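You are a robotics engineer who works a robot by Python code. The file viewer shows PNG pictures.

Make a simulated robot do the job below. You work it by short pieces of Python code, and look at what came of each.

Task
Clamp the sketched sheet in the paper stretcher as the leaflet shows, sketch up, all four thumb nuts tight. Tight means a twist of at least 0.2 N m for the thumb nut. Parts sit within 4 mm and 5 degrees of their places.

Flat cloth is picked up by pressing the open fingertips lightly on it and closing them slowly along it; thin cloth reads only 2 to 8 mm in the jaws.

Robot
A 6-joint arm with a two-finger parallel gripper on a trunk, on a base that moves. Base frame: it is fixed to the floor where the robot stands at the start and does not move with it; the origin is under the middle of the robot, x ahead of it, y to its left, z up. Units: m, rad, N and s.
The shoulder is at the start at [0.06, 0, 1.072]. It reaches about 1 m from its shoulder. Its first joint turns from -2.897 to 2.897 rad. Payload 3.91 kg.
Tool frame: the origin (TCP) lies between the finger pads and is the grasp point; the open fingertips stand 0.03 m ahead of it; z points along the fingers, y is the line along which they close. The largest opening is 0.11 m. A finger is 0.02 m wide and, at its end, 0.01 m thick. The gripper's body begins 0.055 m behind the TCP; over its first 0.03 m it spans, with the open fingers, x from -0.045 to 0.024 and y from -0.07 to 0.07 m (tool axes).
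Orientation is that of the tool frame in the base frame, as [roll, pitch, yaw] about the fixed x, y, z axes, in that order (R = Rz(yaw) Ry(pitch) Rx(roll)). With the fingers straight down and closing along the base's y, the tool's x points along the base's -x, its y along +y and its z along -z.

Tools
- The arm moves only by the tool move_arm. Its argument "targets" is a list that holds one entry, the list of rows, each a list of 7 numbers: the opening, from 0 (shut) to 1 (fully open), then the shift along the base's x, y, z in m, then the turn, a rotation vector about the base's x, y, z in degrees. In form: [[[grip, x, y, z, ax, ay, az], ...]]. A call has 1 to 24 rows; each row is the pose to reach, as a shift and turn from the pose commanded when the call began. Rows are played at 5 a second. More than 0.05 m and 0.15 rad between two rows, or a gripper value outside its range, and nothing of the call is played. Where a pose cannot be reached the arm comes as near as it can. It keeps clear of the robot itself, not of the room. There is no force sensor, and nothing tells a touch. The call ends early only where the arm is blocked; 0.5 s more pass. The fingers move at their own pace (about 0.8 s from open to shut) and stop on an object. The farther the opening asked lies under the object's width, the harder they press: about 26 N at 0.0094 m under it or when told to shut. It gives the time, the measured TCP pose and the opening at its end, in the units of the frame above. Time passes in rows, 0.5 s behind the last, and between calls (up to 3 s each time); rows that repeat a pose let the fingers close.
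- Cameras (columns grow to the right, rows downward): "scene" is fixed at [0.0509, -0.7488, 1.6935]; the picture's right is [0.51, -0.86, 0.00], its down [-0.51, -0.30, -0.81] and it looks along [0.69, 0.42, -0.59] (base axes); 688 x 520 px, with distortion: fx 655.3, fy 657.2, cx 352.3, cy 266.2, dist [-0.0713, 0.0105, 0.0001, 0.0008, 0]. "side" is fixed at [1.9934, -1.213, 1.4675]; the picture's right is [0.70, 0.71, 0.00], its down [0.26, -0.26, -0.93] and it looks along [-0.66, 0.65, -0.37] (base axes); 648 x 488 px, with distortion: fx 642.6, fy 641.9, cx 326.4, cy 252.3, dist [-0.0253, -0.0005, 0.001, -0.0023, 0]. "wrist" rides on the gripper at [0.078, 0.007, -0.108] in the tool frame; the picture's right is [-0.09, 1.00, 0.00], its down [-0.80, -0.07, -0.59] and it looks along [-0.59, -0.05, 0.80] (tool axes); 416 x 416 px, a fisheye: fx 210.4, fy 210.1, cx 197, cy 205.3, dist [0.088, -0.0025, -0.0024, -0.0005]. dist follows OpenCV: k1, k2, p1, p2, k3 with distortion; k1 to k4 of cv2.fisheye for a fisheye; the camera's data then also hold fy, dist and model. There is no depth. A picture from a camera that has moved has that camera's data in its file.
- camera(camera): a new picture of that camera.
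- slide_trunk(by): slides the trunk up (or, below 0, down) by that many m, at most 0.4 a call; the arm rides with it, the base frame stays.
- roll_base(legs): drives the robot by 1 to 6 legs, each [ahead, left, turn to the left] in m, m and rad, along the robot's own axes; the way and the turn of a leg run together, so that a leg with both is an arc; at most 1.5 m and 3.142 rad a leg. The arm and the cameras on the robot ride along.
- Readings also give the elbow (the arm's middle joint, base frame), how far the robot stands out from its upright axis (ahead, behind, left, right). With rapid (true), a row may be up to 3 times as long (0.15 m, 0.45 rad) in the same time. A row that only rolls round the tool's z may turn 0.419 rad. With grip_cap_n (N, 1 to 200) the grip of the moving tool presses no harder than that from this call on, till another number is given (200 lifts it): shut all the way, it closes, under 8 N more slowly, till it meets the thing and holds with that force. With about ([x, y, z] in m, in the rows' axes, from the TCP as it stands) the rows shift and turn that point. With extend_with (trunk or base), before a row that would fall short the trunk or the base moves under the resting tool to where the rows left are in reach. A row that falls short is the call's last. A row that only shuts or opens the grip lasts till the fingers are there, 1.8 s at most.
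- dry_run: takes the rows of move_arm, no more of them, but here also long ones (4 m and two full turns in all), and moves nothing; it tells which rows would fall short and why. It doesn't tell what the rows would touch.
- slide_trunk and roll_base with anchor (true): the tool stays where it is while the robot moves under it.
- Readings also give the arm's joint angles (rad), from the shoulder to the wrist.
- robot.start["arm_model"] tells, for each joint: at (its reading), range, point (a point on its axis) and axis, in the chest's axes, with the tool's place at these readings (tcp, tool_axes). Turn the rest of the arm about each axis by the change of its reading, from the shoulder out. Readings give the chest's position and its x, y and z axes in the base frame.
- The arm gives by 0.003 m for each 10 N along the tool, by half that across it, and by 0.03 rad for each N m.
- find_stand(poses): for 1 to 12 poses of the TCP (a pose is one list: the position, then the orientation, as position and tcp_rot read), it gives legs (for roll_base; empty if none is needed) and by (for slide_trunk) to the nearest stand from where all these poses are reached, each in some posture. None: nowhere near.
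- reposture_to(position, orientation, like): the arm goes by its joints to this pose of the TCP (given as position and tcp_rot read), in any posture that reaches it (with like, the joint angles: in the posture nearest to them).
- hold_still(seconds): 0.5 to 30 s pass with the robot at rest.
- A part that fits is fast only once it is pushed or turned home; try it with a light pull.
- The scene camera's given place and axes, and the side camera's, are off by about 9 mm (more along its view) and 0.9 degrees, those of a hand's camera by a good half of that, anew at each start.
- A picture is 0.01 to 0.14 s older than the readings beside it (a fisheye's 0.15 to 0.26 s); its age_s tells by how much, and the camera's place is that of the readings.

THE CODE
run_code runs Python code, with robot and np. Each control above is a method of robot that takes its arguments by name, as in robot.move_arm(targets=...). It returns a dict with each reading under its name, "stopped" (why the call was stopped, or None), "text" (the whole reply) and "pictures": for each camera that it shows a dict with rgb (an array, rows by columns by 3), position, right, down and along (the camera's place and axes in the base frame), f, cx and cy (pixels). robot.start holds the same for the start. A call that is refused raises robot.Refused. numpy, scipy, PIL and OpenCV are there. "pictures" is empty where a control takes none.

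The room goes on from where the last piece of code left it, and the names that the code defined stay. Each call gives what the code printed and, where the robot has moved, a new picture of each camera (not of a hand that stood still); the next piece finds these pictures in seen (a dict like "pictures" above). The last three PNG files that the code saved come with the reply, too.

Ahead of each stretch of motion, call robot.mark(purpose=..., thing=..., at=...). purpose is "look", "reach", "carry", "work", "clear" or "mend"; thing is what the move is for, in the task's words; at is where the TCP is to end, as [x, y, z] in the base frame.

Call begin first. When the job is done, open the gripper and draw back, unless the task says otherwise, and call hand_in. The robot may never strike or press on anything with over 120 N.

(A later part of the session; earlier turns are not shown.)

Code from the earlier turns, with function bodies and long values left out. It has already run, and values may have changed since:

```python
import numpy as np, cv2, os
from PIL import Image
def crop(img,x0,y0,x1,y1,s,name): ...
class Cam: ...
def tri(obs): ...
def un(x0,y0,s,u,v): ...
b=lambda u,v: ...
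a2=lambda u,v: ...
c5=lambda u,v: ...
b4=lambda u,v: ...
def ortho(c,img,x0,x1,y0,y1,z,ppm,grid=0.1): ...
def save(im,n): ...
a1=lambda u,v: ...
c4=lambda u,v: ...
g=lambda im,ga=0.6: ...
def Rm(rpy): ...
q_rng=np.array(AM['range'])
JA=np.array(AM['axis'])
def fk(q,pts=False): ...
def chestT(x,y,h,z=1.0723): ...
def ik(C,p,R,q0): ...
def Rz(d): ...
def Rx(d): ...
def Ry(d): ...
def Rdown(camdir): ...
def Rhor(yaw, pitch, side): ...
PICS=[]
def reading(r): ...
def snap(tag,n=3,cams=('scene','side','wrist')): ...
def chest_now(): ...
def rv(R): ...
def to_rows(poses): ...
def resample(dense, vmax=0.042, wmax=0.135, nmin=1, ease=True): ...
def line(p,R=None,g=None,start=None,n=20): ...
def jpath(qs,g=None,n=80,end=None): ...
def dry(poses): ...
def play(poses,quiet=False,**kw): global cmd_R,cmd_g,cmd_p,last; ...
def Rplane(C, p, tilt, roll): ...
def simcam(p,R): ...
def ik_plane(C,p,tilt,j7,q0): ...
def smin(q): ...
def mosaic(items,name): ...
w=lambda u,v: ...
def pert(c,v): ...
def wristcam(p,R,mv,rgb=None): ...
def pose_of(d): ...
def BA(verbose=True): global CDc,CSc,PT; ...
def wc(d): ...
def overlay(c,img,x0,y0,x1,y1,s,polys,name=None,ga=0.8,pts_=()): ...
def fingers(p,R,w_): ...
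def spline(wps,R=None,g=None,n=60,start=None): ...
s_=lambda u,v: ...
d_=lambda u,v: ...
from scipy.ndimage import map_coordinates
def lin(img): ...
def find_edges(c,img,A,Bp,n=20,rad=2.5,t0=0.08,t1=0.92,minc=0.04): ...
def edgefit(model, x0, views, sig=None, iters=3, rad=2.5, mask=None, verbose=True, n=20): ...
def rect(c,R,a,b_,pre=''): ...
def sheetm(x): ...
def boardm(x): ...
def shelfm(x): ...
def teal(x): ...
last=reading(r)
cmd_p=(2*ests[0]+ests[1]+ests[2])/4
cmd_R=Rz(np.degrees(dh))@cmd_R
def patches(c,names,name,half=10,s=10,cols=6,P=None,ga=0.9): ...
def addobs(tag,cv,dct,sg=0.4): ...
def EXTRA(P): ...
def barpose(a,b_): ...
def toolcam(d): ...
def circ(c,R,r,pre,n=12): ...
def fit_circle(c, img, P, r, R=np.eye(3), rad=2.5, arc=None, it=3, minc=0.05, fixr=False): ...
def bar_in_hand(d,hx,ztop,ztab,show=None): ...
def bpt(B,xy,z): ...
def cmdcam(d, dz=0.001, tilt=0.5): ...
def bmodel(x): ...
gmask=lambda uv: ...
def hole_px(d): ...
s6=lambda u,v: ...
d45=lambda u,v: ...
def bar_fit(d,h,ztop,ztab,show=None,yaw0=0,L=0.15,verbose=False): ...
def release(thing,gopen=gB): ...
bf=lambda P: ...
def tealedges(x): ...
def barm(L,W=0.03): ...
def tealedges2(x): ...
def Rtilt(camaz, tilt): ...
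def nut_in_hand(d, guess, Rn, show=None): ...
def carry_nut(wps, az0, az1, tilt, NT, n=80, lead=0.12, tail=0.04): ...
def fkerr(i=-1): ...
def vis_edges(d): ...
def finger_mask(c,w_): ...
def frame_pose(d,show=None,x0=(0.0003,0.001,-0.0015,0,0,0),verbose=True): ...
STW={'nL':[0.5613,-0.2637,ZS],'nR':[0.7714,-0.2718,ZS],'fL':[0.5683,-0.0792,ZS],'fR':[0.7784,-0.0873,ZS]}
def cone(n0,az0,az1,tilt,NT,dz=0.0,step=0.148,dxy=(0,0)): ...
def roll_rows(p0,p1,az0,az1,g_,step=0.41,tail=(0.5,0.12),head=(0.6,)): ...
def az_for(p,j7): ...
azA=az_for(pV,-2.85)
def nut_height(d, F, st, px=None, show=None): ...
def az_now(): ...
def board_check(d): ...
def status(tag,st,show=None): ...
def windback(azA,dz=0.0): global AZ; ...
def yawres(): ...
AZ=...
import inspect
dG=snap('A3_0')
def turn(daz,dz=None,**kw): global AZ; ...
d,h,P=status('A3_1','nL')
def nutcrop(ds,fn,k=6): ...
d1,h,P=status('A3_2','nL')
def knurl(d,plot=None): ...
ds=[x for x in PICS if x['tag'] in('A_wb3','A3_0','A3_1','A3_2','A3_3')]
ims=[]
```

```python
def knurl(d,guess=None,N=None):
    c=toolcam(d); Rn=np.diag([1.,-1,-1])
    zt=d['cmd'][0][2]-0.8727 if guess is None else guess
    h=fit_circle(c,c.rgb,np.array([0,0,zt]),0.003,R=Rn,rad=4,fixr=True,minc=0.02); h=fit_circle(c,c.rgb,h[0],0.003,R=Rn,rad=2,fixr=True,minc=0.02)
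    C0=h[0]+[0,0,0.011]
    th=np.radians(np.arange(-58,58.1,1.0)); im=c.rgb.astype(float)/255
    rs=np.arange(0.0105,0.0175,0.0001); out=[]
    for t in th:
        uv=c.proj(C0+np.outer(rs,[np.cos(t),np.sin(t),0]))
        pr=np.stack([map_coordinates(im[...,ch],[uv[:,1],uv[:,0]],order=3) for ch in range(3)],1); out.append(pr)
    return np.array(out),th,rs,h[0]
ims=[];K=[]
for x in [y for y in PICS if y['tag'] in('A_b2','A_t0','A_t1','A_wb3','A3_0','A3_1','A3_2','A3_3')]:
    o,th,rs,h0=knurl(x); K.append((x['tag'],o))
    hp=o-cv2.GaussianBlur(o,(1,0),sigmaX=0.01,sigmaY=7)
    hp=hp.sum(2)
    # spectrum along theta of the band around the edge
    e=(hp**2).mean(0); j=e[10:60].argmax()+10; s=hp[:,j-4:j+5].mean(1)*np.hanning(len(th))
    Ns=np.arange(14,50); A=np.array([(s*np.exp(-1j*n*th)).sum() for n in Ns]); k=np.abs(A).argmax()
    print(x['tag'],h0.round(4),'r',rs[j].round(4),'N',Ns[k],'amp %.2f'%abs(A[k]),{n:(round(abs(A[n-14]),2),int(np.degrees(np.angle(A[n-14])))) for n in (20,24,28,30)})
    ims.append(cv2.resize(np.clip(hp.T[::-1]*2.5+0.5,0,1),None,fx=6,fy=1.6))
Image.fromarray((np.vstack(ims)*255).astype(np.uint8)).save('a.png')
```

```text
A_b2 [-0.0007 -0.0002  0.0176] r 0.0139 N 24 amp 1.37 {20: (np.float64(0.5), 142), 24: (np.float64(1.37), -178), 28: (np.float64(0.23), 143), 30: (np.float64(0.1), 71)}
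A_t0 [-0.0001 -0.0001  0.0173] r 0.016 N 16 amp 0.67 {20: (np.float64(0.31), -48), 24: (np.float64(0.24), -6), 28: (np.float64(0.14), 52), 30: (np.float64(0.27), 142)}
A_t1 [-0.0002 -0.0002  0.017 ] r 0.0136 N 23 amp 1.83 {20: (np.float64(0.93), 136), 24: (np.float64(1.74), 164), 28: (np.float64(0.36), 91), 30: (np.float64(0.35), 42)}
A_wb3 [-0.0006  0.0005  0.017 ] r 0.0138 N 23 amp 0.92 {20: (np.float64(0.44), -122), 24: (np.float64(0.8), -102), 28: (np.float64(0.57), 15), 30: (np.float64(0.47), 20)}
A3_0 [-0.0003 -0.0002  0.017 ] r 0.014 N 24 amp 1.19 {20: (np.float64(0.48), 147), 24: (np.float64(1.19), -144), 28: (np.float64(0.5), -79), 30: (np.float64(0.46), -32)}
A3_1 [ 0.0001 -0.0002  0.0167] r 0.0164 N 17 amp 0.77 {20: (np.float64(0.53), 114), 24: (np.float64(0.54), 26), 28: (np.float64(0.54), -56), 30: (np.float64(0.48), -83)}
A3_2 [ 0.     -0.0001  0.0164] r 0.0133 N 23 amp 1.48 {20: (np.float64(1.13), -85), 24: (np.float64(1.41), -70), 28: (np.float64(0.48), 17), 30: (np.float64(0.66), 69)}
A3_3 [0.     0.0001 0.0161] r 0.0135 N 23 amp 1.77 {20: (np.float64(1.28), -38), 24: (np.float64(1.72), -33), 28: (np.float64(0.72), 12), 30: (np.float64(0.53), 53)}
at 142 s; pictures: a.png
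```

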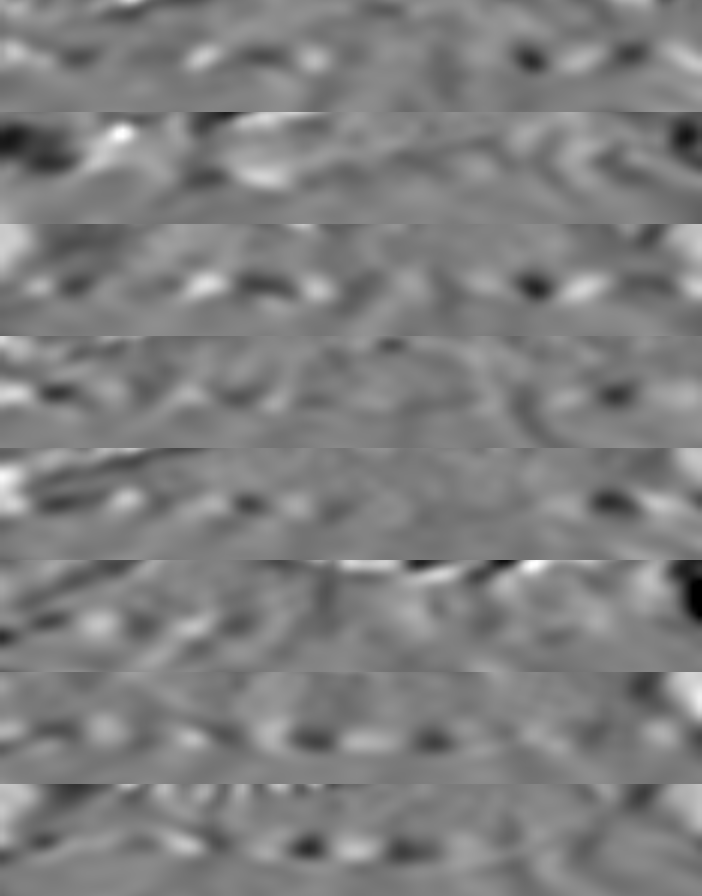

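```python
def knurl2(d,zt=None):
    o,th,rs,h0=knurl(d,zt)
    c=toolcam(d)
    # alpha-matte edge: for each angle, inside colour and outside colour
    sm=cv2.GaussianBlur(o,(0,0),sigmaX=0.01,sigmaY=8) if False else o
    gr=np.linalg.norm(o[:,6:]-o[:,:-6],axis=2); j=int(np.median(gr[:,12:50].argmax(1)))+12+3
    a=o[:,max(0,j-16):j-11].mean(1); b=o[:,j+11:j+16].mean(1)
    a=np.stack([np.convolve(np.pad(a[:,k],7,'edge'),np.ones(15)/15,'valid') for k in range(3)],1)
    b=np.stack([np.convolve(np.pad(b[:,k],7,'edge'),np.ones(15)/15,'valid') for k in range(3)],1)
    w=np.linalg.norm(a-b,axis=1)
    al=((o[:,j-11:j+11]-b[:,None])*(a-b)[:,None]).sum(2)/w[:,None]**2
    r=rs[j-11]+al.sum(1)*0.0001
    W=np.minimum(w,0.3)**2*np.hanning(len(th)+20)[10:-10]
    X=np.c_[np.ones_like(th),th,th**2,th**3,th**4,np.cos(24*th),np.sin(24*th)]
    co=np.linalg.lstsq(X*np.sqrt(W)[:,None],r*np.sqrt(W),rcond=None)[0]
    res=r-X[:,:5]@co[:5]
    return th,res,w,np.hypot(*co[5:])*1e3,np.degrees(np.arctan2(co[6],co[5]))/24,c.proj(h0)[0],co[0]
img=np.full((1200,1000,3),255,np.uint8)
for i,x in enumerate([y for y in PICS if y['tag'] in('A_g','A_s1','A_s2','A_s3','A_b2','A_t0','A_t1','A_wb3','A3_0','A3_1','A3_2','A3_3')]):
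    th,res,w,amp,ph,px,r0=knurl2(x)
    print(x['tag'],'az %.1f'%np.degrees(np.arctan2(x['cmd'][1][1,0],x['cmd'][1][0,0])),'z %.4f'%x['cmd'][0][2],'g',x['rd']['g'],'amp %.3f'%amp,'tooth at %.1f deg'%ph,'hole px',px.round(2),'contrast %.2f'%np.median(w),'r0 %.4f'%r0)
    pts=np.c_[500+np.degrees(th)*8,50+i*100-np.clip(res*1e3*120,-48,48)].astype(np.int32); cv2.polylines(img,[pts],False,(0,0,0),2); cv2.putText(img,x['tag'],(2,20+i*100),0,0.6,(255,0,0),1)
for k in range(-60,61,15): cv2.line(img,(500+k*8,0),(500+k*8,1200),(180,180,255),1)
Image.fromarray(img).save('a.png')
```

```text
A_g az 122.8 z 0.8916 g 0.026 amp 0.167 tooth at 4.8 deg hole px [188.68 189.15] contrast 0.26 r0 0.0138
A_s1 az 2.8 z 0.8904 g 0.026 amp 0.212 tooth at 2.8 deg hole px [189.09 189.09] contrast 0.11 r0 0.0133
A_s2 az -101.2 z 0.8901 g 0.0256 amp 0.143 tooth at -7.3 deg hole px [188.97 190.16] contrast 0.25 r0 0.0135
A_s3 az 154.8 z 0.8898 g 0.0254 amp 0.163 tooth at -6.4 deg hole px [188.94 190.64] contrast 0.31 r0 0.0137
A_b2 az 122.8 z 0.8903 g 0.0404 amp 0.175 tooth at 7.4 deg hole px [188.9  190.05] contrast 0.26 r0 0.0138
A_t0 az -41.2 z 0.8900 g 0.0249 amp 0.032 tooth at 7.4 deg hole px [188.92 189.48] contrast 0.22 r0 0.0142
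A_t1 az 154.8 z 0.8897 g 0.0249 amp 0.192 tooth at -6.9 deg hole px [188.86 189.86] contrast 0.29 r0 0.0135
A_wb3 az 122.8 z 0.8897 g 0.0396 amp 0.134 tooth at 4.5 deg hole px [189.9  190.35] contrast 0.23 r0 0.0136
A3_0 az 122.8 z 0.8897 g 0.0251 amp 0.174 tooth at 5.8 deg hole px [188.89 190.03] contrast 0.25 r0 0.0137
A3_1 az 12.8 z 0.8894 g 0.0248 amp 0.160 tooth at 3.7 deg hole px [188.78 189.82] contrast 0.23 r0 0.0133
A3_2 az -96.2 z 0.8891 g 0.0251 amp 0.164 tooth at 3.2 deg hole px [188.97 190.09] contrast 0.28 r0 0.0134
A3_3 az 154.8 z 0.8888 g 0.025 amp 0.177 tooth at 1.5 deg hole px [189.2  190.32] contrast 0.28 r0 0.0134
at 142 s; pictures: a.png
```

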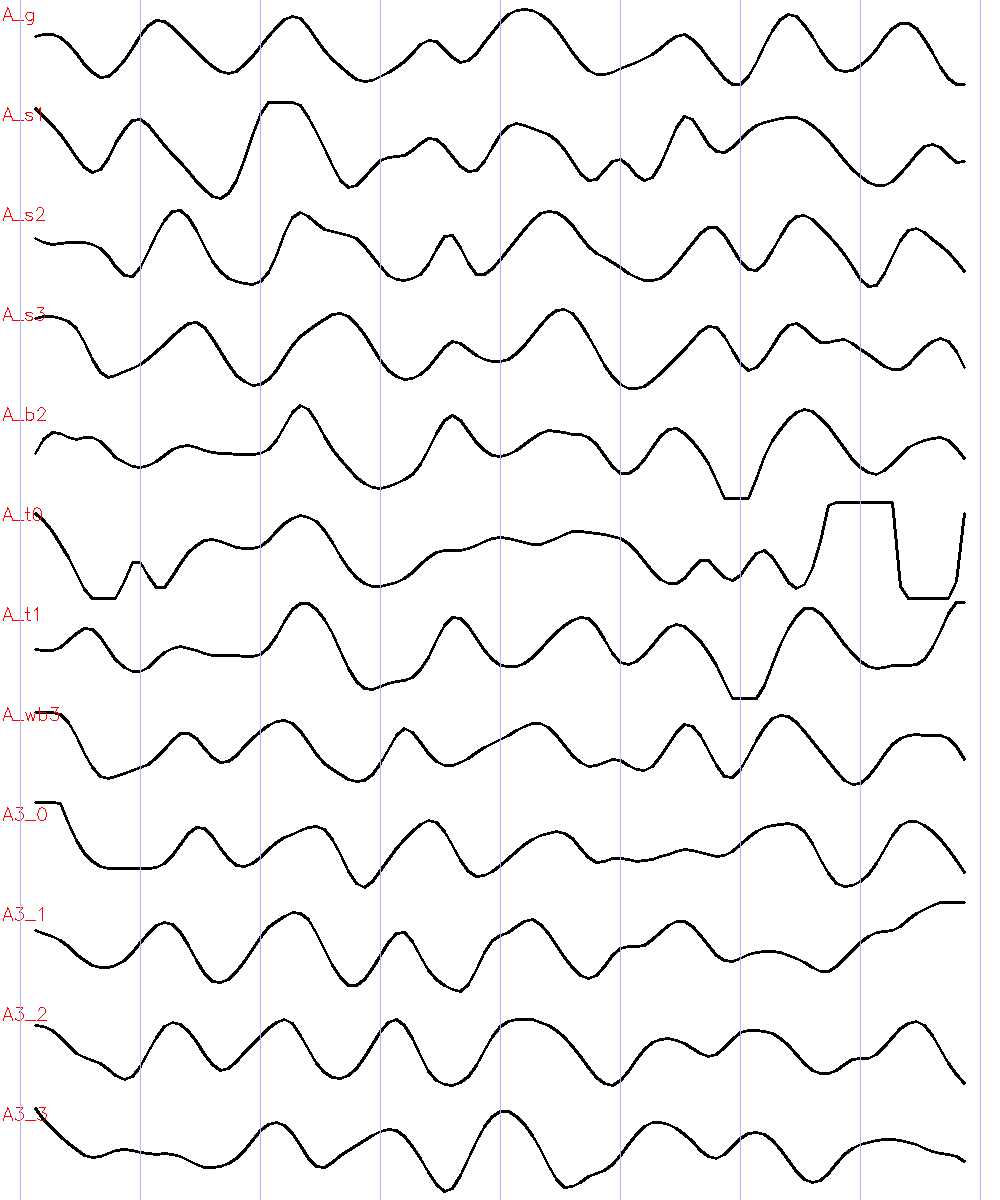

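```python
def kn(d):
    th,res,w,amp,ph,px,r0=knurl2(d); print('knurl amp %.3f tooth at %.1f'%(amp,ph),'hole px',px.round(2),'contrast %.2f'%np.median(w)); return ph
windback(azA)
print('yawres open',yawres())
d,h,P=status('A_wb4','nL'); kn(d)
play([(cmd_p.copy(),cmd_R,0.0)],grip_cap_n=20)
print('gripped',yawres()); d0=snap('A4_0'); kn(d0)
turn(-22.5)
d1,h,P=status('A4_1','nL'); kn(d1)
nutcrop([d0,d1],'a.png',8)
```

```text
t 145.7 cmd [ 0.5611 -0.2622  0.8888] err mm [ 0.4 -0.8  2.5] rot mrad [-1. -0. -5.] g 0.0401 q [-0.883  0.794  0.     1.679  0.002  0.67  -2.845] trunk [-0.487, 0.053] None ["joints allow a turn about the tool's z of: [5.76, -0.175]"]
yawres open -1582.9113629447652
frame shift mm [-2.7 -0.6 -1.3] mrad [ 0.6 -2.8 39.1] n 117 med px 0.1
nut top above bar 15.3 mm, off axis 0.0 mm, px [189.44 190.2 ] top [ 0.5617 -0.2629  0.8711]
board [ 0.6702 -0.1753] -1.95
fk (array([-0.4, -1.2,  1.7]), array([-2., -1., -2.])) read yaw err mrad -4.5
knurl amp 0.151 tooth at -1.4 hole px [189.45 190.22] contrast 0.26
t 147.0 cmd [ 0.5611 -0.2622  0.8888] err mm [ 0.5 -2.1  1.8] rot mrad [ 0. -2. -5.] g 0.025 q [-0.885  0.794  0.     1.681 -0.002  0.667 -2.838] trunk [-0.487, 0.053] None ["joints allow a turn about the tool's z of: [5.76, -0.175]"]
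gripped -1581.0503684642324
knurl amp 0.153 tooth at 0.5 hole px [189.   189.99] contrast 0.24
t 147.9 cmd [ 0.5611 -0.2622  0.8887] err mm [ 0.4 -1.9  1.9] rot mrad [-2.  2. -2.] g 0.0247 q [-0.881  0.792  0.     1.681  0.005  0.665 -2.456] trunk [-0.487, 0.053] None ["joints allow a turn about the tool's z of: [5.411, -0.524]"]
AZ 100.31470623804324 yawres -1582.2 yaw err -1.8
frame shift mm [ 2.4  0.2 -1.3] mrad [  1.7  -1.6 -31.6] n 136 med px 0.14
nut top above bar 15.0 mm, off axis 0.3 mm, px [189.11 190.27] top [ 0.5611 -0.2634  0.8707]
board [ 0.6699 -0.1753] -2.05
fk (array([-0.1, -0.7,  2.2]), array([-0.,  4., -2.])) read yaw err mrad -1.8
knurl amp 0.151 tooth at -1.8 hole px [189.08 190.28] contrast 0.25
at 148 s; pictures: scene, wrist, side, a.png
```

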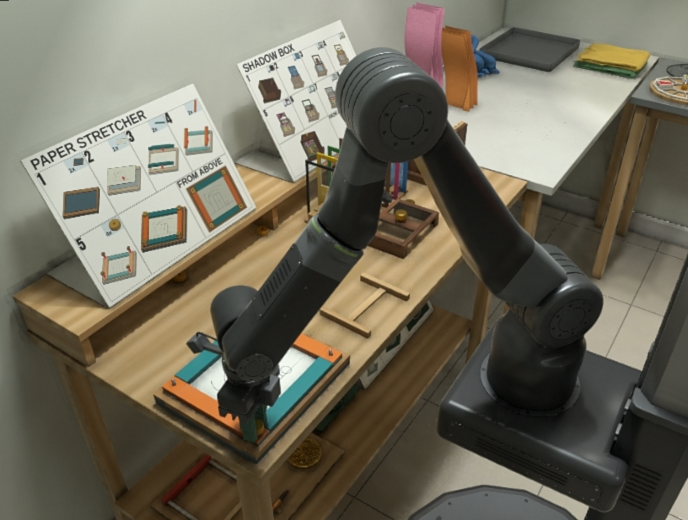

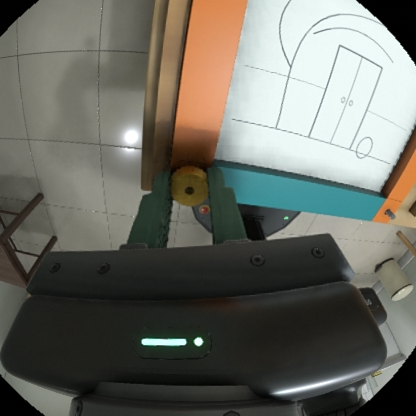

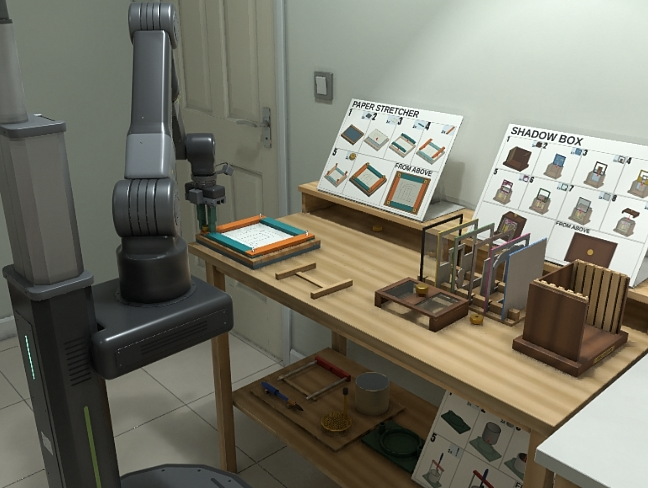

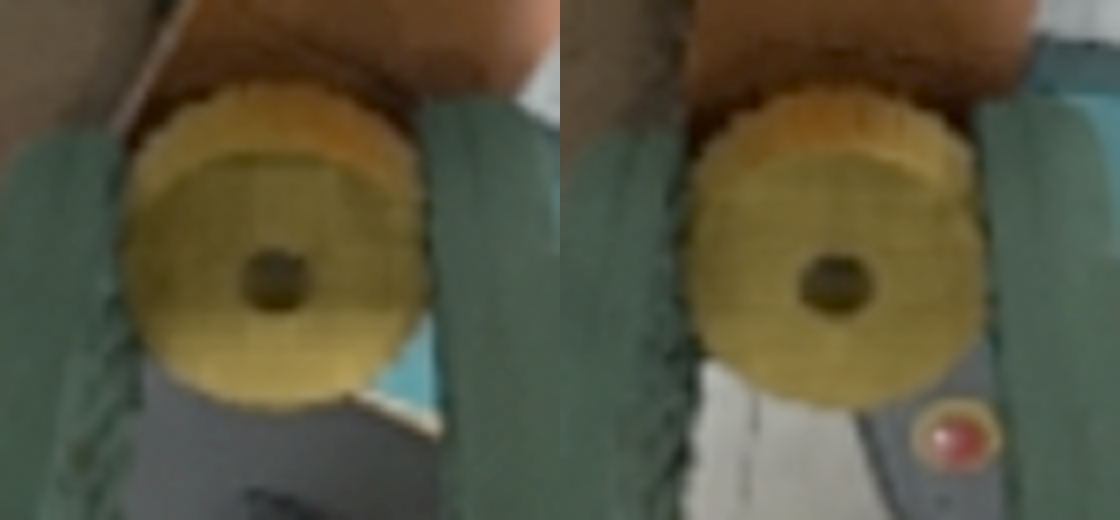

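```python
ph0=-1.8; ds=[d1]
for i,da in enumerate([-67.5,-67.5,-52.5,-52.5,-52.5]):
    turn(da,quiet=True,**({'grip_cap_n':15} if i==0 else {}))
    d=snap('A4_%d'%(i+2)); ds.append(d); b=board_check(d); ph=kn(d); dph=(ph-ph0+7.5)%15-7.5; ph0=ph
    print('dphase %.1f'%dph,'g',last['g'],'q7',last['q'][6])
    if abs(dph)>3.5 or yawres()<-1587 or abs(np.degrees(b[2])+2.05)>0.4: break
F=frame_pose(d); nut_height(d,F,STW['nL'])
nutcrop(ds[-2:],'a.png',8)
```

```text
AZ 32.81470623804324 yawres -1584.7 yaw err 0.3
board [ 0.67   -0.1753] -2.02
knurl amp 0.137 tooth at -6.7 hole px [189.1  190.16] contrast 0.13
dphase -4.9 g 0.0248 q7 -1.276
frame shift mm [ 0.8 -2.6 -3.5] mrad [  1.1   5.8 -37.5] n 123 med px 0.1
nut top above bar 16.1 mm, off axis 0.9 mm, px [189.08 190.15] top [ 0.5598 -0.2627  0.8701]
at 149 s; pictures: scene, wrist, side, a.png
```

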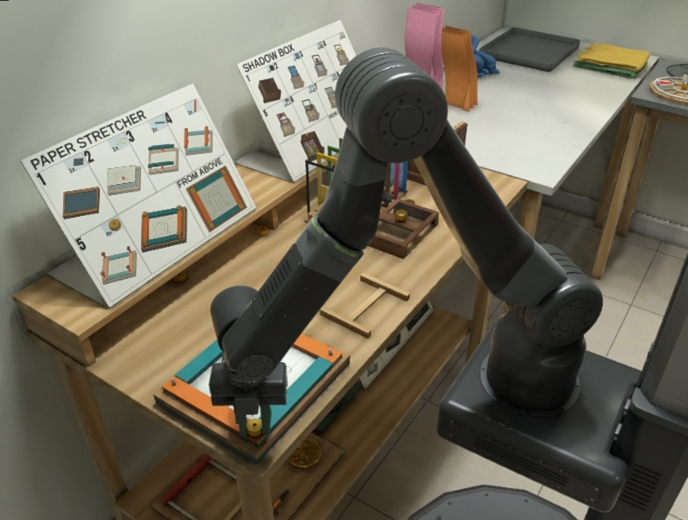

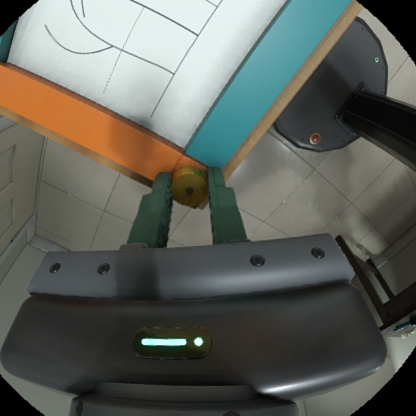

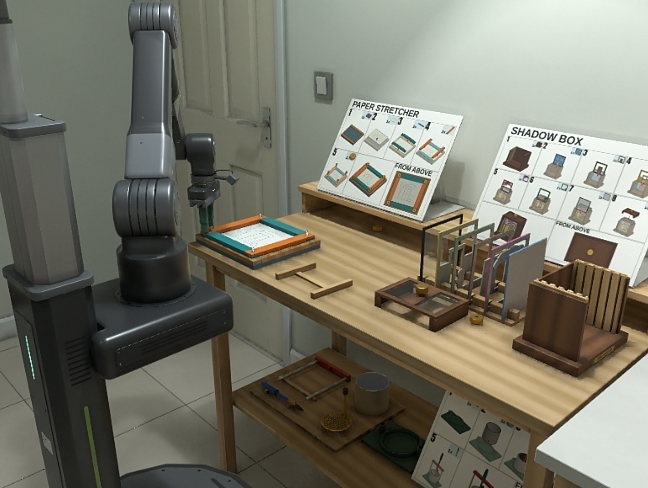

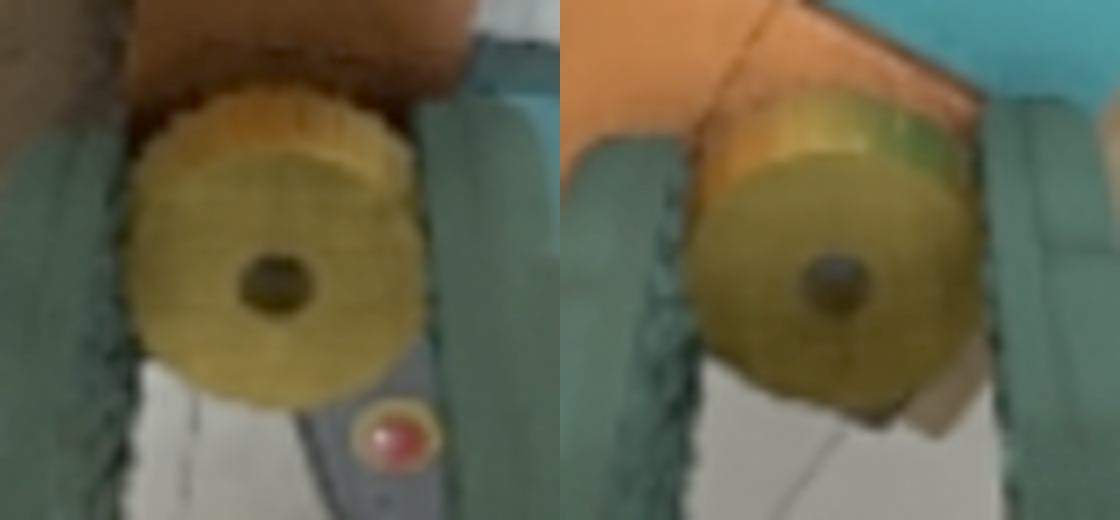

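```python
ds=[d]
for i,da in enumerate([-37.5,-37.5]):
    turn(da,quiet=True)
    d=snap('A4_%d'%(i+3)); ds.append(d); b=board_check(d); ph=kn(d); dph=(ph-ph0+7.5)%15-7.5; ph0=ph
    print('dphase %.1f'%dph,'g',last['g'],'q',last['q'])
    if yawres()<-1590 or abs(np.degrees(b[2])+2.05)>0.4: break
F=frame_pose(d); nut_height(d,F,STW['nL'])
nutcrop(ds[-2:],'a.png',8)
```

```text
AZ -4.685293761956757 yawres -1583.2 yaw err -4.2
board [ 0.6699 -0.1753] -2.09
knurl amp 0.300 tooth at -3.9 hole px [189.17 190.19] contrast 0.07
dphase 2.7 g 0.0248 q [-0.883  0.794  0.     1.681  0.002  0.663 -0.62 ]
AZ -42.18529376195676 yawres -1582.7 yaw err -1.7
board [ 0.67   -0.1753] -2.01
knurl amp 0.074 tooth at 7.2 hole px [189.19 190.25] contrast 0.26
dphase -3.9 g 0.0248 q [-0.883  0.792  0.     1.684  0.002  0.658  0.035]
frame shift mm [-0.7  0.2 -2.4] mrad [  1.    0.6 -22.2] n 95 med px 0.08
nut top above bar 18.3 mm, off axis 0.6 mm, px [189.18 190.25] top [ 0.5614 -0.2627  0.8731]
at 151 s; pictures: scene, wrist, side, a.png
```

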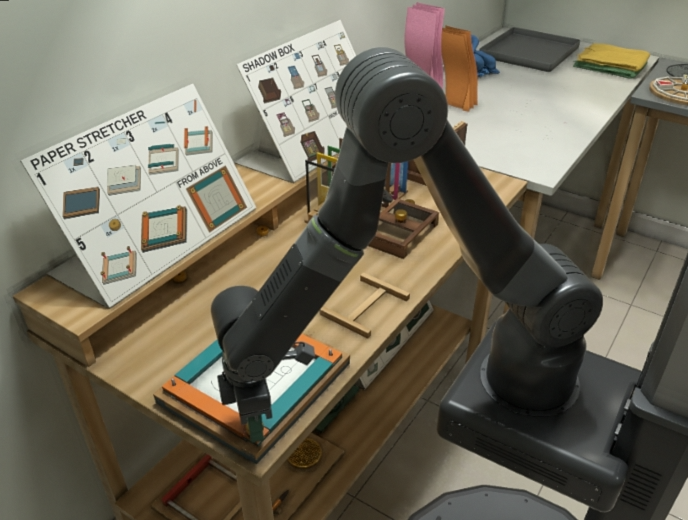

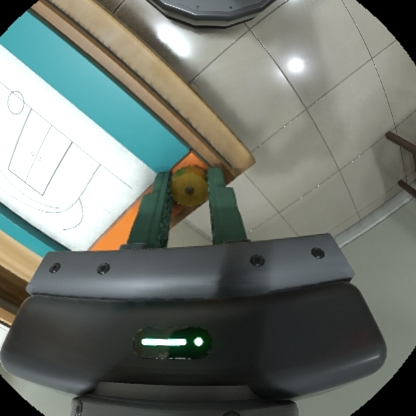

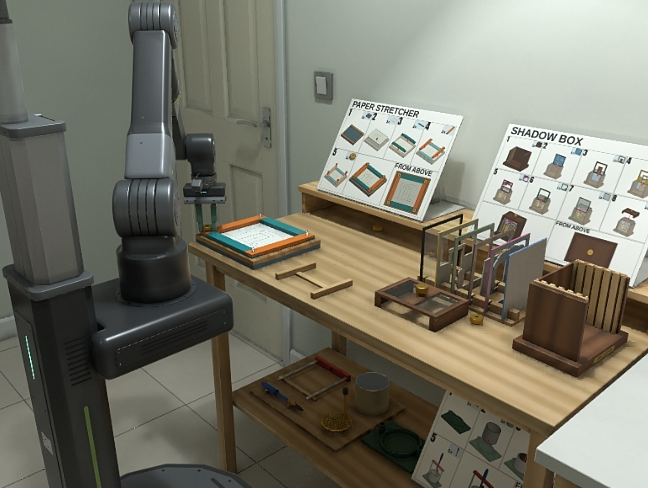

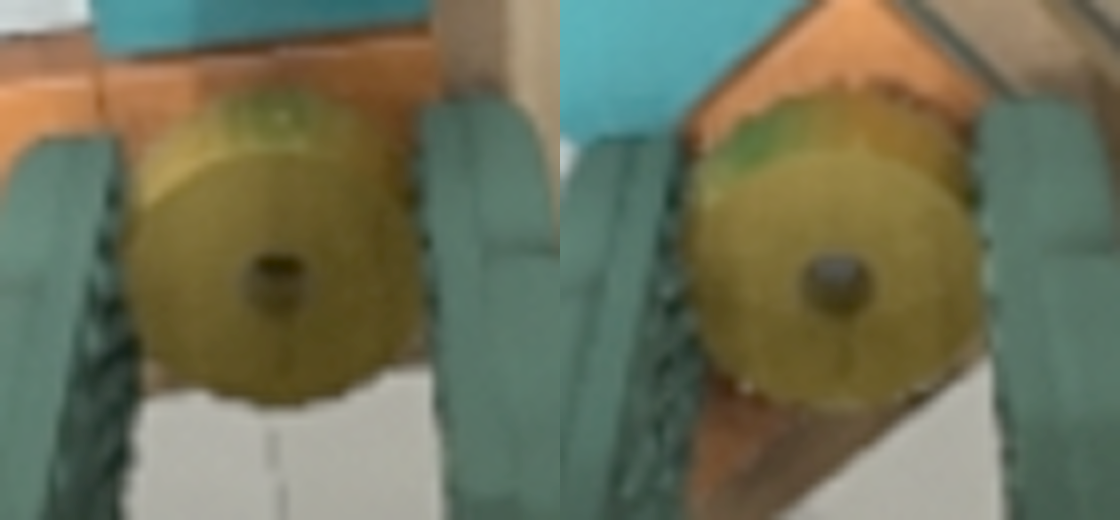

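```python
ds=[d]
for i,da in enumerate([-67.5,-37.5,-52.5]):
    turn(da,quiet=True)
    d=snap('A4_%d'%(i+5)); ds.append(d); b=board_check(d); ph=kn(d); dph=(ph-ph0+7.5)%15-7.5; ph0=ph
    print('dphase %.1f'%dph,'g',last['g'],'q',last['q'])
    if yawres()<-1590 or abs(np.degrees(b[2])+2.05)>0.4: break
F=frame_pose(d); nut_height(d,F,STW['nL'])
nutcrop(ds[-3:],'a.png',6)
```

```text
AZ -109.68529376195676 yawres -1581.4 yaw err -6.6
board [ 0.6699 -0.1753] -2.06
knurl amp 0.157 tooth at -2.6 hole px [189.07 190.29] contrast 0.23
dphase 5.2 g 0.0248 q [-0.883  0.796  0.     1.677  0.     0.672  1.216]
AZ -147.18529376195676 yawres -1582.4 yaw err -4.1
board [ 0.67   -0.1753] -2.05
knurl amp 0.175 tooth at -2.7 hole px [189.11 190.21] contrast 0.26
dphase -0.1 g 0.0248 q [-0.881  0.796  0.     1.677  0.007  0.672  1.862]
AZ -199.68529376195676 yawres -1580.1 yaw err -4.0
board [ 0.6699 -0.1753] -2.08
knurl amp 0.199 tooth at -2.6 hole px [188.94 190.37] contrast 0.28
dphase 0.1 g 0.0248 q [-0.881  0.796  0.     1.677  0.009  0.672  2.779]
frame shift mm [ 0.8  1.8 -1.6] mrad [  7.5  -3.4 -29.4] n 147 med px 0.14
nut top above bar 15.3 mm, off axis 0.5 mm, px [188.99 190.29] top [ 0.5616 -0.2626  0.8707]
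at 155 s; pictures: scene, wrist, side, a.png
```

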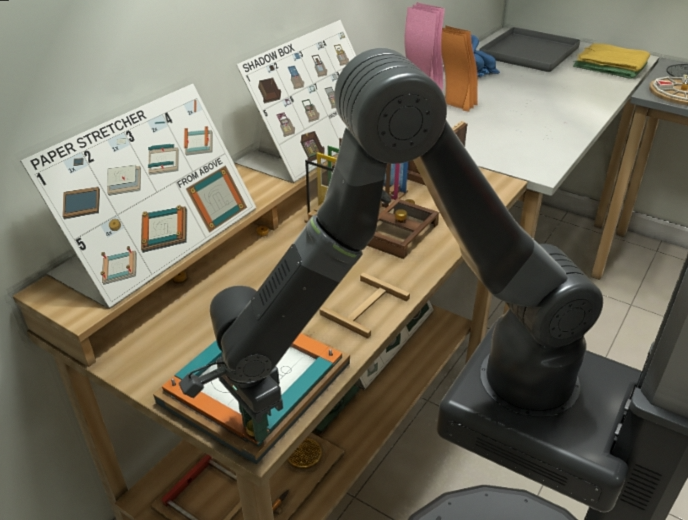

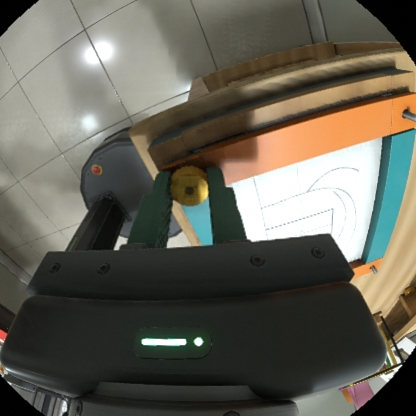

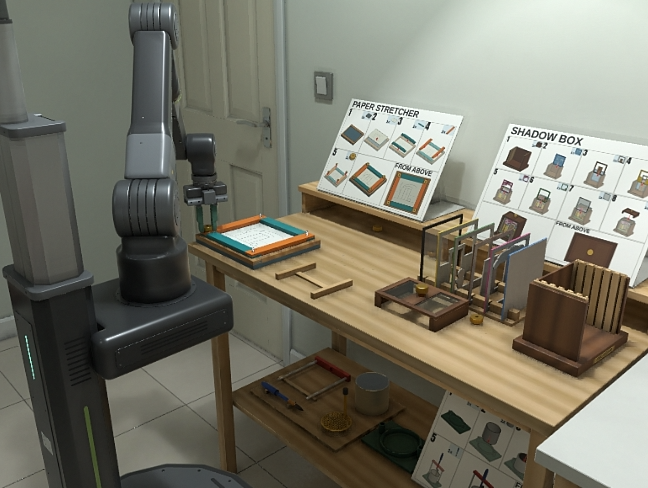

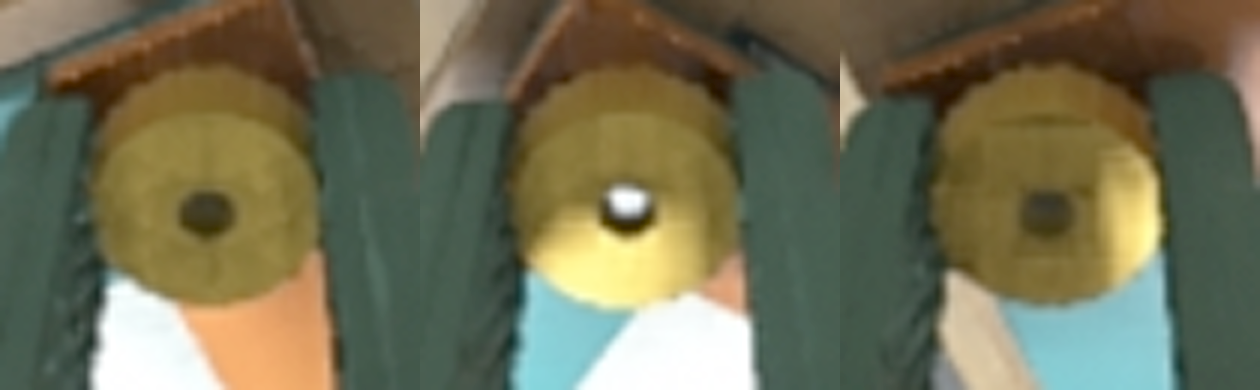

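```python
windback(azA,dz=0.8890-cmd_p[2])
print('yawres open',yawres())
d,h,P=status('A_wb5','nL'); ph0=kn(d)
play([(cmd_p.copy(),cmd_R,0.0)],quiet=True)
print('gripped',yawres()); d0=snap('A5_0'); ph0=kn(d0); ds=[d0]
for i,da in enumerate([-112.5,-112.5,-97.5]):
    turn(da,quiet=True)
    d=snap('A5_%d'%(i+1)); ds.append(d); b=board_check(d); ph=kn(d); dph=(ph-ph0+7.5)%15-7.5; ph0=ph
    print('dphase %.1f'%dph,'g',last['g'],'q',last['q'])
    if yawres()<-1587 or abs(np.degrees(b[2])+2.05)>0.4: break
F=frame_pose(d); nut_height(d,F,STW['nL'])
nutcrop(ds[-3:],'a.png',6)
```

```text
t 159.4 cmd [ 0.5611 -0.2622  0.889 ] err mm [ 2.3 -1.   1.5] rot mrad [-1. -2. -2.] g 0.0399 q [-0.883  0.791  0.     1.682  0.     0.67  -2.847] trunk [-0.487, 0.053] None ["joints allow a turn about the tool's z of: [5.76, -0.175]"]
yawres open -1586.4790062765267
frame shift mm [-1.8  0.3 -2.2] mrad [ 0.5 -2.2 12.2] n 119 med px 0.11
nut top above bar 14.4 mm, off axis 0.1 mm, px [187.99 188.19] top [ 0.5606 -0.263   0.8694]
board [ 0.67   -0.1753] -2.01
fk (array([ 0.5, -1.6,  2.4]), array([-1., -2.,  2.])) read yaw err mrad -1.5
knurl amp 0.108 tooth at 6.1 hole px [188.02 188.37] contrast 0.19
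gripped -1584.622195338
knurl amp 0.131 tooth at 5.8 hole px [189.13 188.39] contrast 0.21
AZ 10.314706238043243 yawres -1586.0 yaw err 3.0
board [ 0.6701 -0.1753] -2.03
knurl amp 0.128 tooth at 5.9 hole px [188.98 188.24] contrast 0.23
dphase 0.0 g 0.025 q [-0.885  0.791  0.     1.686  0.     0.656 -0.881]
AZ -102.18529376195676 yawres -1582.5 yaw err -2.5
board [ 0.6704 -0.175 ] -2.11
knurl amp 0.218 tooth at 5.0 hole px [189.29 191.14] contrast 0.22
dphase -0.8 g 0.0252 q [-0.883  0.794  0.     1.679  0.     0.67   1.084]
AZ -199.68529376195676 yawres -1578.7 yaw err -9.0
board [ 0.6705 -0.1752] -2.05
knurl amp 0.171 tooth at -1.7 hole px [188.98 189.52] contrast 0.28
dphase -6.7 g 0.0253 q [-0.883  0.794  0.     1.681 -0.002  0.668  2.791]
frame shift mm [ 0.5  1.4 -1.9] mrad [  5.7  -1.8 -18.1] n 153 med px 0.17
nut top above bar 15.3 mm, off axis 0.4 mm, px [189.   189.68] top [ 0.5615 -0.2625  0.8704]
at 166 s; pictures: scene, wrist, side, a.png
```

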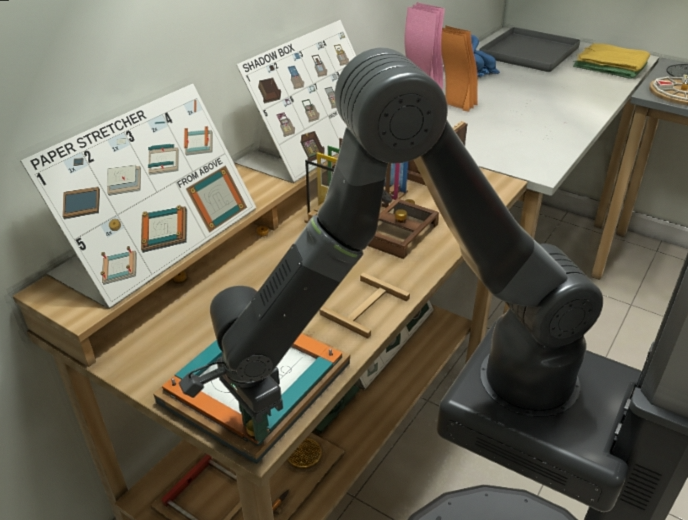

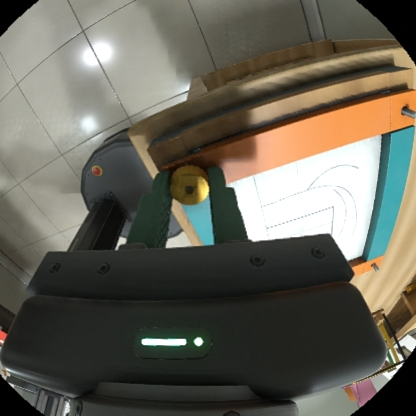

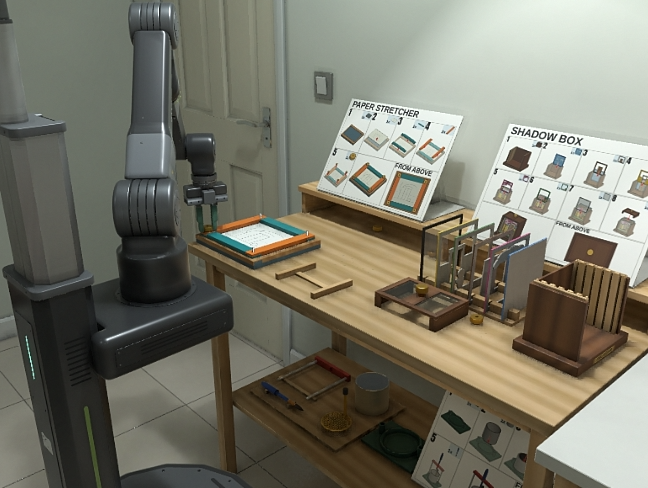

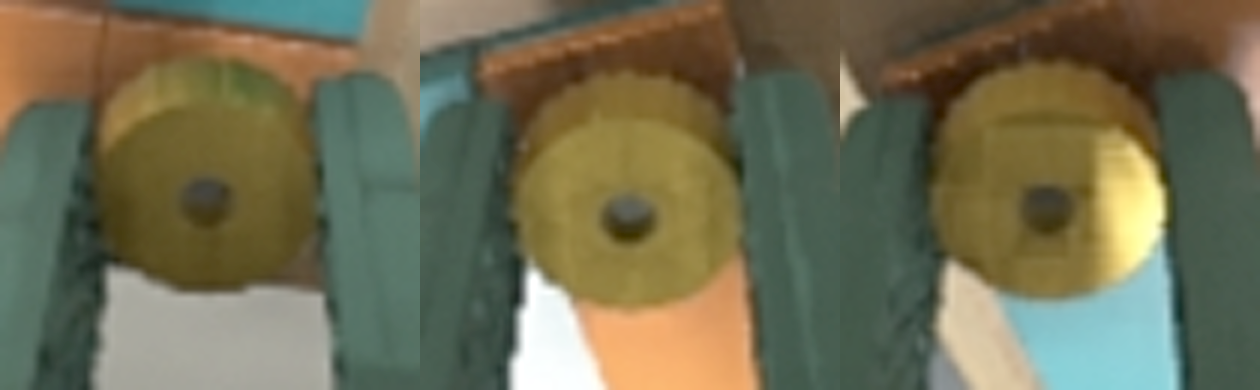

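```python
windback(AZ+55,dz=0.0003)
d=snap('A6_o'); ph0=kn(d); print(yawres())
play([(cmd_p.copy(),cmd_R,0.0)],quiet=True,grip_cap_n=200)
print('gripped',yawres(),last['g']); d0=snap('A6_0'); ph0=kn(d0); ds=[d0]
for i,da in enumerate([-11,-22.5,-22.5]):
    turn(da,dz=0.0)
    d=snap('A6_%d'%(i+1)); ds.append(d); b=board_check(d); ph=kn(d); dph=(ph-ph0+7.5)%15-7.5; ph0=ph
    print('dphase %.1f'%dph,'g',last['g'],'q',last['q'])
    if abs(np.degrees(b[2])+2.05)>0.4 or (i>0 and abs(dph)>5): break
F=frame_pose(d); nut_height(d,F,STW['nL'])
nutcrop(ds[-3:],'a.png',6)
```

```text
t 168.2 cmd [ 0.5611 -0.2622  0.8884] err mm [ 0.8 -1.4  2.1] rot mrad [-2. -6. -4.] g 0.0405 q [-0.883  0.794  0.     1.679 -0.003  0.674  1.829] trunk [-0.487, 0.053] None ["joints allow a turn about the tool's z of: [1.047, -4.712]"]
knurl amp 0.180 tooth at -7.5 hole px [189.62 188.94] contrast 0.24
-1581.5787497353328
gripped -1579.5824897426342 0.0253
knurl amp 0.174 tooth at -7.0 hole px [189.16 189.72] contrast 0.29
t 170.0 cmd [ 0.5611 -0.2622  0.8884] err mm [-0.1 -1.9  1.1] rot mrad [-0. -6. -5.] g 0.0257 q [-0.885  0.794  0.     1.682 -0.007  0.668  2.026] trunk [-0.487, 0.053] None ["joints allow a turn about the tool's z of: [0.873, -4.887]"]
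AZ -155.68529376195676 yawres -1581.7 yaw err -4.8
board [ 0.6706 -0.1753] -2.0
knurl amp 0.141 tooth at -2.4 hole px [188.83 189.38] contrast 0.28
dphase 4.6 g 0.0257 q [-0.885  0.794  0.     1.682 -0.007  0.668  2.026]
t 170.8 cmd [ 0.5611 -0.2622  0.8884] err mm [ 0.1 -1.8  1.1] rot mrad [-4. -2. 10.] g 0.0244 q [-0.881  0.794  0.     1.679  0.003  0.67   2.396] trunk [-0.487, 0.053] None ["joints allow a turn about the tool's z of: [0.524, -5.411]"]
AZ -178.18529376195676 yawres -1592.6 yaw err 9.9
board [ 0.6706 -0.1752] -2.01
knurl amp 0.211 tooth at -6.9 hole px [189.15 189.33] contrast 0.22
dphase -4.5 g 0.0244 q [-0.881  0.794  0.     1.679  0.003  0.67   2.396]
t 171.7 cmd [ 0.5611 -0.2622  0.8884] err mm [ 0.  -1.9  0.8] rot mrad [-1. -1. -2.] g 0.0257 q [-0.883  0.794  0.     1.681  0.     0.667  2.803] trunk [-0.487, 0.053] None ["joints allow a turn about the tool's z of: [0.175, -5.76]"]
AZ -200.68529376195676 yawres -1582.6 yaw err -1.6
board [ 0.6706 -0.1752] -2.0
knurl amp 0.220 tooth at 6.5 hole px [188.76 190.1 ] contrast 0.28
dphase -1.6 g 0.0257 q [-0.883  0.794  0.     1.681  0.     0.667  2.803]
frame shift mm [ 2.3  2.8 -1.5] mrad [  7.8  -1.7 -50.3] n 152 med px 0.12
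nut top above bar 14.7 mm, off axis 0.3 mm, px [188.65 190.03] top [ 0.562  -0.263   0.8701]
at 172 s; pictures: scene, wrist, side, a.png
```

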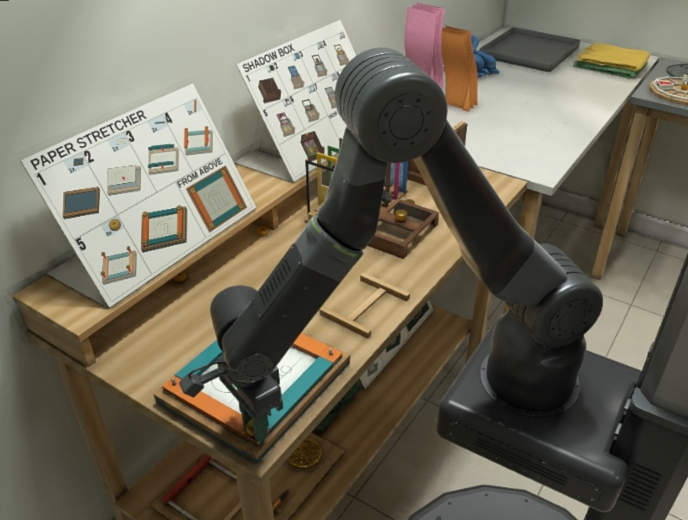

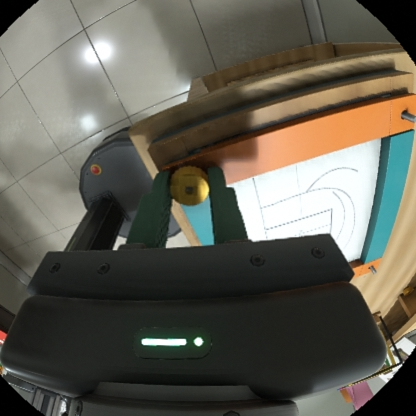

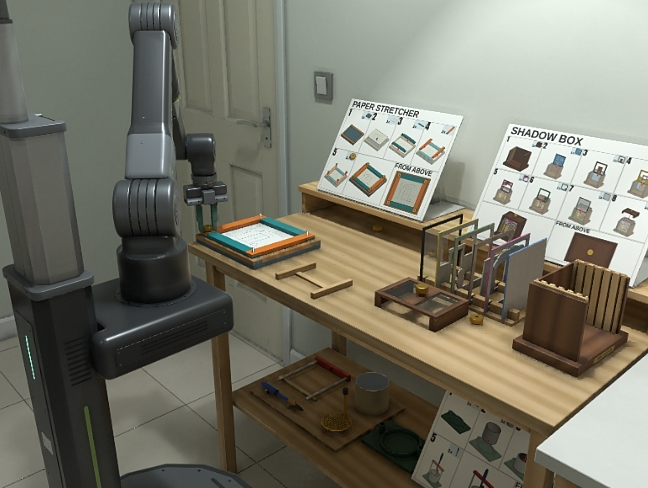

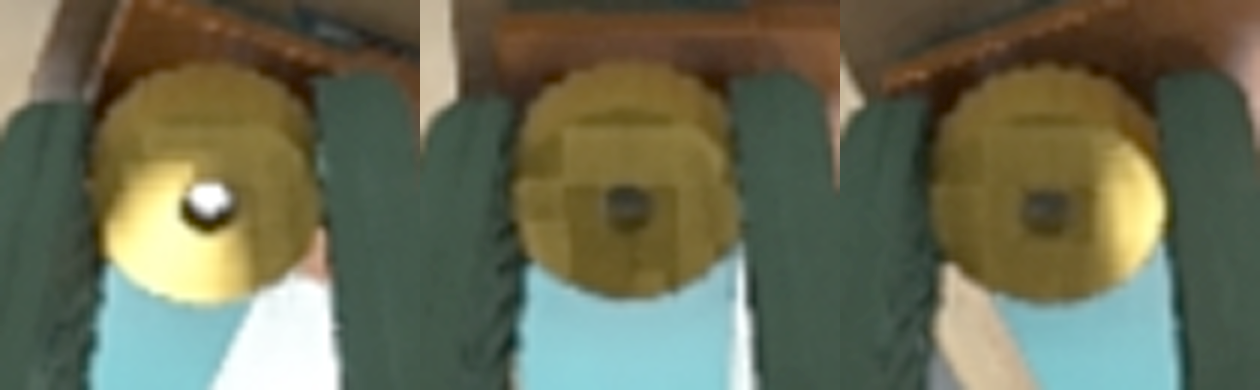

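```python
C=chest_now(); print(q_rng, last['q'])
T,pts=fk(last['q'],True); print((pts@C[:3,:3].T+C[:3,3]).round(3)); print(JA.round(3) if hasattr(JA,'round') else JA)
nB=np.array([0.827,0.153,0.8275])
def tcp_for(n,R,past=0.006,ztip=None):
    tip=n+R[:,2]*0; h=R[:,2].copy(); h[2]=0; h/=np.linalg.norm(h); tip=n+h*past
    tip[2]=0.819+0.0015+0.01*abs(R[2,0]) if ztip is None else ztip
    return tip-0.03*R[:,2]
for pitch in (24,27,30):
  for az in (70,78,84,90,96,102,110):
    R=Rtilt(az,-(90-pitch)); p=tcp_for(nB,R)
    for q0 in ([0,1.0,0,1.2,0,-0.35,2.7],):
        q,e=ik(C,p,R,q0); print(pitch,az,q.round(2),'%.4f'%e,'smin %.3f'%smin(q))
print('now',smin(last['q']))
```

```text
[[-2.86234  2.86234]
 [-1.46608  2.05949]
 [ 0.       0.     ]
 [ 0.03491  2.6529 ]
 [-2.86234  2.86234]
 [-2.00713  2.00713]
 [-3.00197  3.00197]] [-0.883  0.794  0.     1.681  0.     0.667  2.803]
[[ 0.866 -0.606  0.893]
 [ 0.866 -0.606  1.073]
 [ 0.795 -0.547  1.163]
 [ 0.658 -0.43   1.409]
 [ 0.634 -0.41   1.288]
 [ 0.561 -0.262  1.095]
 [ 0.561 -0.263  1.025]]
[[-0.    -0.001 -1.   ]
 [ 0.935  0.354 -0.001]
 [ 0.     0.     0.   ]
 [ 0.935  0.354 -0.001]
 [ 0.339 -0.897 -0.283]
 [ 0.935  0.354 -0.001]
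 [-0.    -0.002 -1.   ]]
24 70 [-0.26  1.25  0.    1.1   1.13 -0.6   2.36] 0.0000 smin -0.073
24 78 [-0.24  1.24  0.    1.16  0.84 -0.54  2.56] 0.0000 smin -0.067
24 84 [-0.22  1.24  0.    1.21  0.59 -0.52  2.75] 0.0000 smin -0.068
24 90 [-0.2   1.25  0.    1.26  0.33 -0.53  2.93] 0.0000 smin -0.074
24 96 [-0.18  1.25  0.    1.28  0.18 -0.54  3.  ] 0.0120 smin -0.079
24 102 [-0.17  1.25  0.    1.29  0.09 -0.54  3.  ] 0.0322 smin -0.081
24 110 [-0.16  1.25  0.    1.31 -0.04 -0.57  3.  ] 0.0585 smin -0.087
27 70 [-0.24  1.23  0.    1.08  1.23 -0.54  2.26] 0.0000 smin -0.066
27 78 [-0.23  1.22  0.    1.15  0.94 -0.47  2.46] 0.0000 smin -0.057
27 84 [-0.21  1.22  0.    1.19  0.67 -0.44  2.67] 0.0000 smin -0.056
27 90 [-0.19  1.23  0.    1.24  0.37 -0.45  2.89] 0.0000 smin -0.062
27 96 [-0.18  1.23  0.    1.27  0.18 -0.46  3.  ] 0.0095 smin -0.068
27 102 [-0.17  1.23  0.    1.28  0.09 -0.46  3.  ] 0.0299 smin -0.070
27 110 [-0.16  1.24  0.    1.3  -0.03 -0.49  3.  ] 0.0567 smin -0.076
30 70 [-0.22  1.22  0.    1.07  1.35 -0.49  2.13] 0.0000 smin -0.060
30 78 [-0.21  1.21  0.    1.13  1.07 -0.4   2.32] 0.0000 smin -0.047
30 84 [-0.2   1.21  0.    1.17  0.78 -0.36  2.55] 0.0000 smin -0.044
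30 90 [-0.19  1.21  0.    1.22  0.43 -0.37  2.83] 0.0000 smin -0.049
30 96 [-0.17  1.22  0.    1.26  0.17 -0.38  3.  ] 0.0068 smin -0.057
30 102 [-0.17  1.22  0.    1.27  0.09 -0.38  3.  ] 0.0275 smin -0.058
30 110 [-0.16  1.22  0.    1.29 -0.02 -0.41  3.  ] 0.0548 smin -0.064
now 0.1115379179037206
at 172 s; pictures: none, as the robot has not moved
```

```python
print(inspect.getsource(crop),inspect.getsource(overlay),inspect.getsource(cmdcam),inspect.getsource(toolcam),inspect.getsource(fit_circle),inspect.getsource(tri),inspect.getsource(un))
d=PICS[-1]
a=cv2.resize(d['scene'].rgb[200:320,130:330],None,fx=6,fy=6,interpolation=cv2.INTER_CUBIC); b=cv2.resize(d['side'].rgb[180:280,290:490],None,fx=6,fy=6,interpolation=cv2.INTER_CUBIC)
Image.fromarray((255*(np.vstack([a,b])/255.)**0.7).astype(np.uint8)).save('a.png')
```

```text
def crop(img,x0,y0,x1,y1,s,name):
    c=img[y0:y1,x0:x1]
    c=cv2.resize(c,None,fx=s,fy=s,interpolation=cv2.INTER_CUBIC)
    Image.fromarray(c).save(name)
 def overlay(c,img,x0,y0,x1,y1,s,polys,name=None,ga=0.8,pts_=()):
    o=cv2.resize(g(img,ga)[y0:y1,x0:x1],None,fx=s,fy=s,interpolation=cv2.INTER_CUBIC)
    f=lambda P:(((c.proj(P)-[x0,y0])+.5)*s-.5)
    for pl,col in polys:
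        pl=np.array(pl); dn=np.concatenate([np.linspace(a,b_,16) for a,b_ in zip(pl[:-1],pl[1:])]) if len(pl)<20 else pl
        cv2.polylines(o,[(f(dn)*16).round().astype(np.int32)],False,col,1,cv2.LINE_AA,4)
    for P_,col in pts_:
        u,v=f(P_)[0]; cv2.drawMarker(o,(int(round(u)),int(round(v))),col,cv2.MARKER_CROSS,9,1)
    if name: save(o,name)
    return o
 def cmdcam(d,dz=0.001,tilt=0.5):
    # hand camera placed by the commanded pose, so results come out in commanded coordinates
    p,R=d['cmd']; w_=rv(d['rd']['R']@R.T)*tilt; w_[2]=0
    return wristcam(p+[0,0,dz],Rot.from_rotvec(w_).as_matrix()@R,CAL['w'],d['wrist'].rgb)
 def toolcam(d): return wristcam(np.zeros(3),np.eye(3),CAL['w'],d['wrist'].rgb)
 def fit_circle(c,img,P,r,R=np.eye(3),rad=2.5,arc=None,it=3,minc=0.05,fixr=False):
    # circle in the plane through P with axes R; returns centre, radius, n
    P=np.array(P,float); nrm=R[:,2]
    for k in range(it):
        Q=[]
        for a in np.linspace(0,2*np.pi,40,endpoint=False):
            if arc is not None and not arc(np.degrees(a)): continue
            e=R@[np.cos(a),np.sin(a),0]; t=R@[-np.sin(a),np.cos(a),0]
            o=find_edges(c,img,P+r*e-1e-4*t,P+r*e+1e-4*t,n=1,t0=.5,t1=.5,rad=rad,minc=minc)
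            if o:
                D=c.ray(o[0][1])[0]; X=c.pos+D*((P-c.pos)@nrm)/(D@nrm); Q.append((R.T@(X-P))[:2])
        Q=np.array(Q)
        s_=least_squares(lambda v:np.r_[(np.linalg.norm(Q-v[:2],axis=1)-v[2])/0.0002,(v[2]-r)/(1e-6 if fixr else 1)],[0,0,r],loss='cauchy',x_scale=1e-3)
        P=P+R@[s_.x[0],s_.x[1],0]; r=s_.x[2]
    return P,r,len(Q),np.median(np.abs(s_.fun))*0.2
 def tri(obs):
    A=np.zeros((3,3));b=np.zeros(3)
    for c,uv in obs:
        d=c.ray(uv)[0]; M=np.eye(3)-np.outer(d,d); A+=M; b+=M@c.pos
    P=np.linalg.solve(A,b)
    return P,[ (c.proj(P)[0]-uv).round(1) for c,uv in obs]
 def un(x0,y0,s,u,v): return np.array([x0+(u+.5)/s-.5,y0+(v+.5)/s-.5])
at 172 s; pictures: a.png
```

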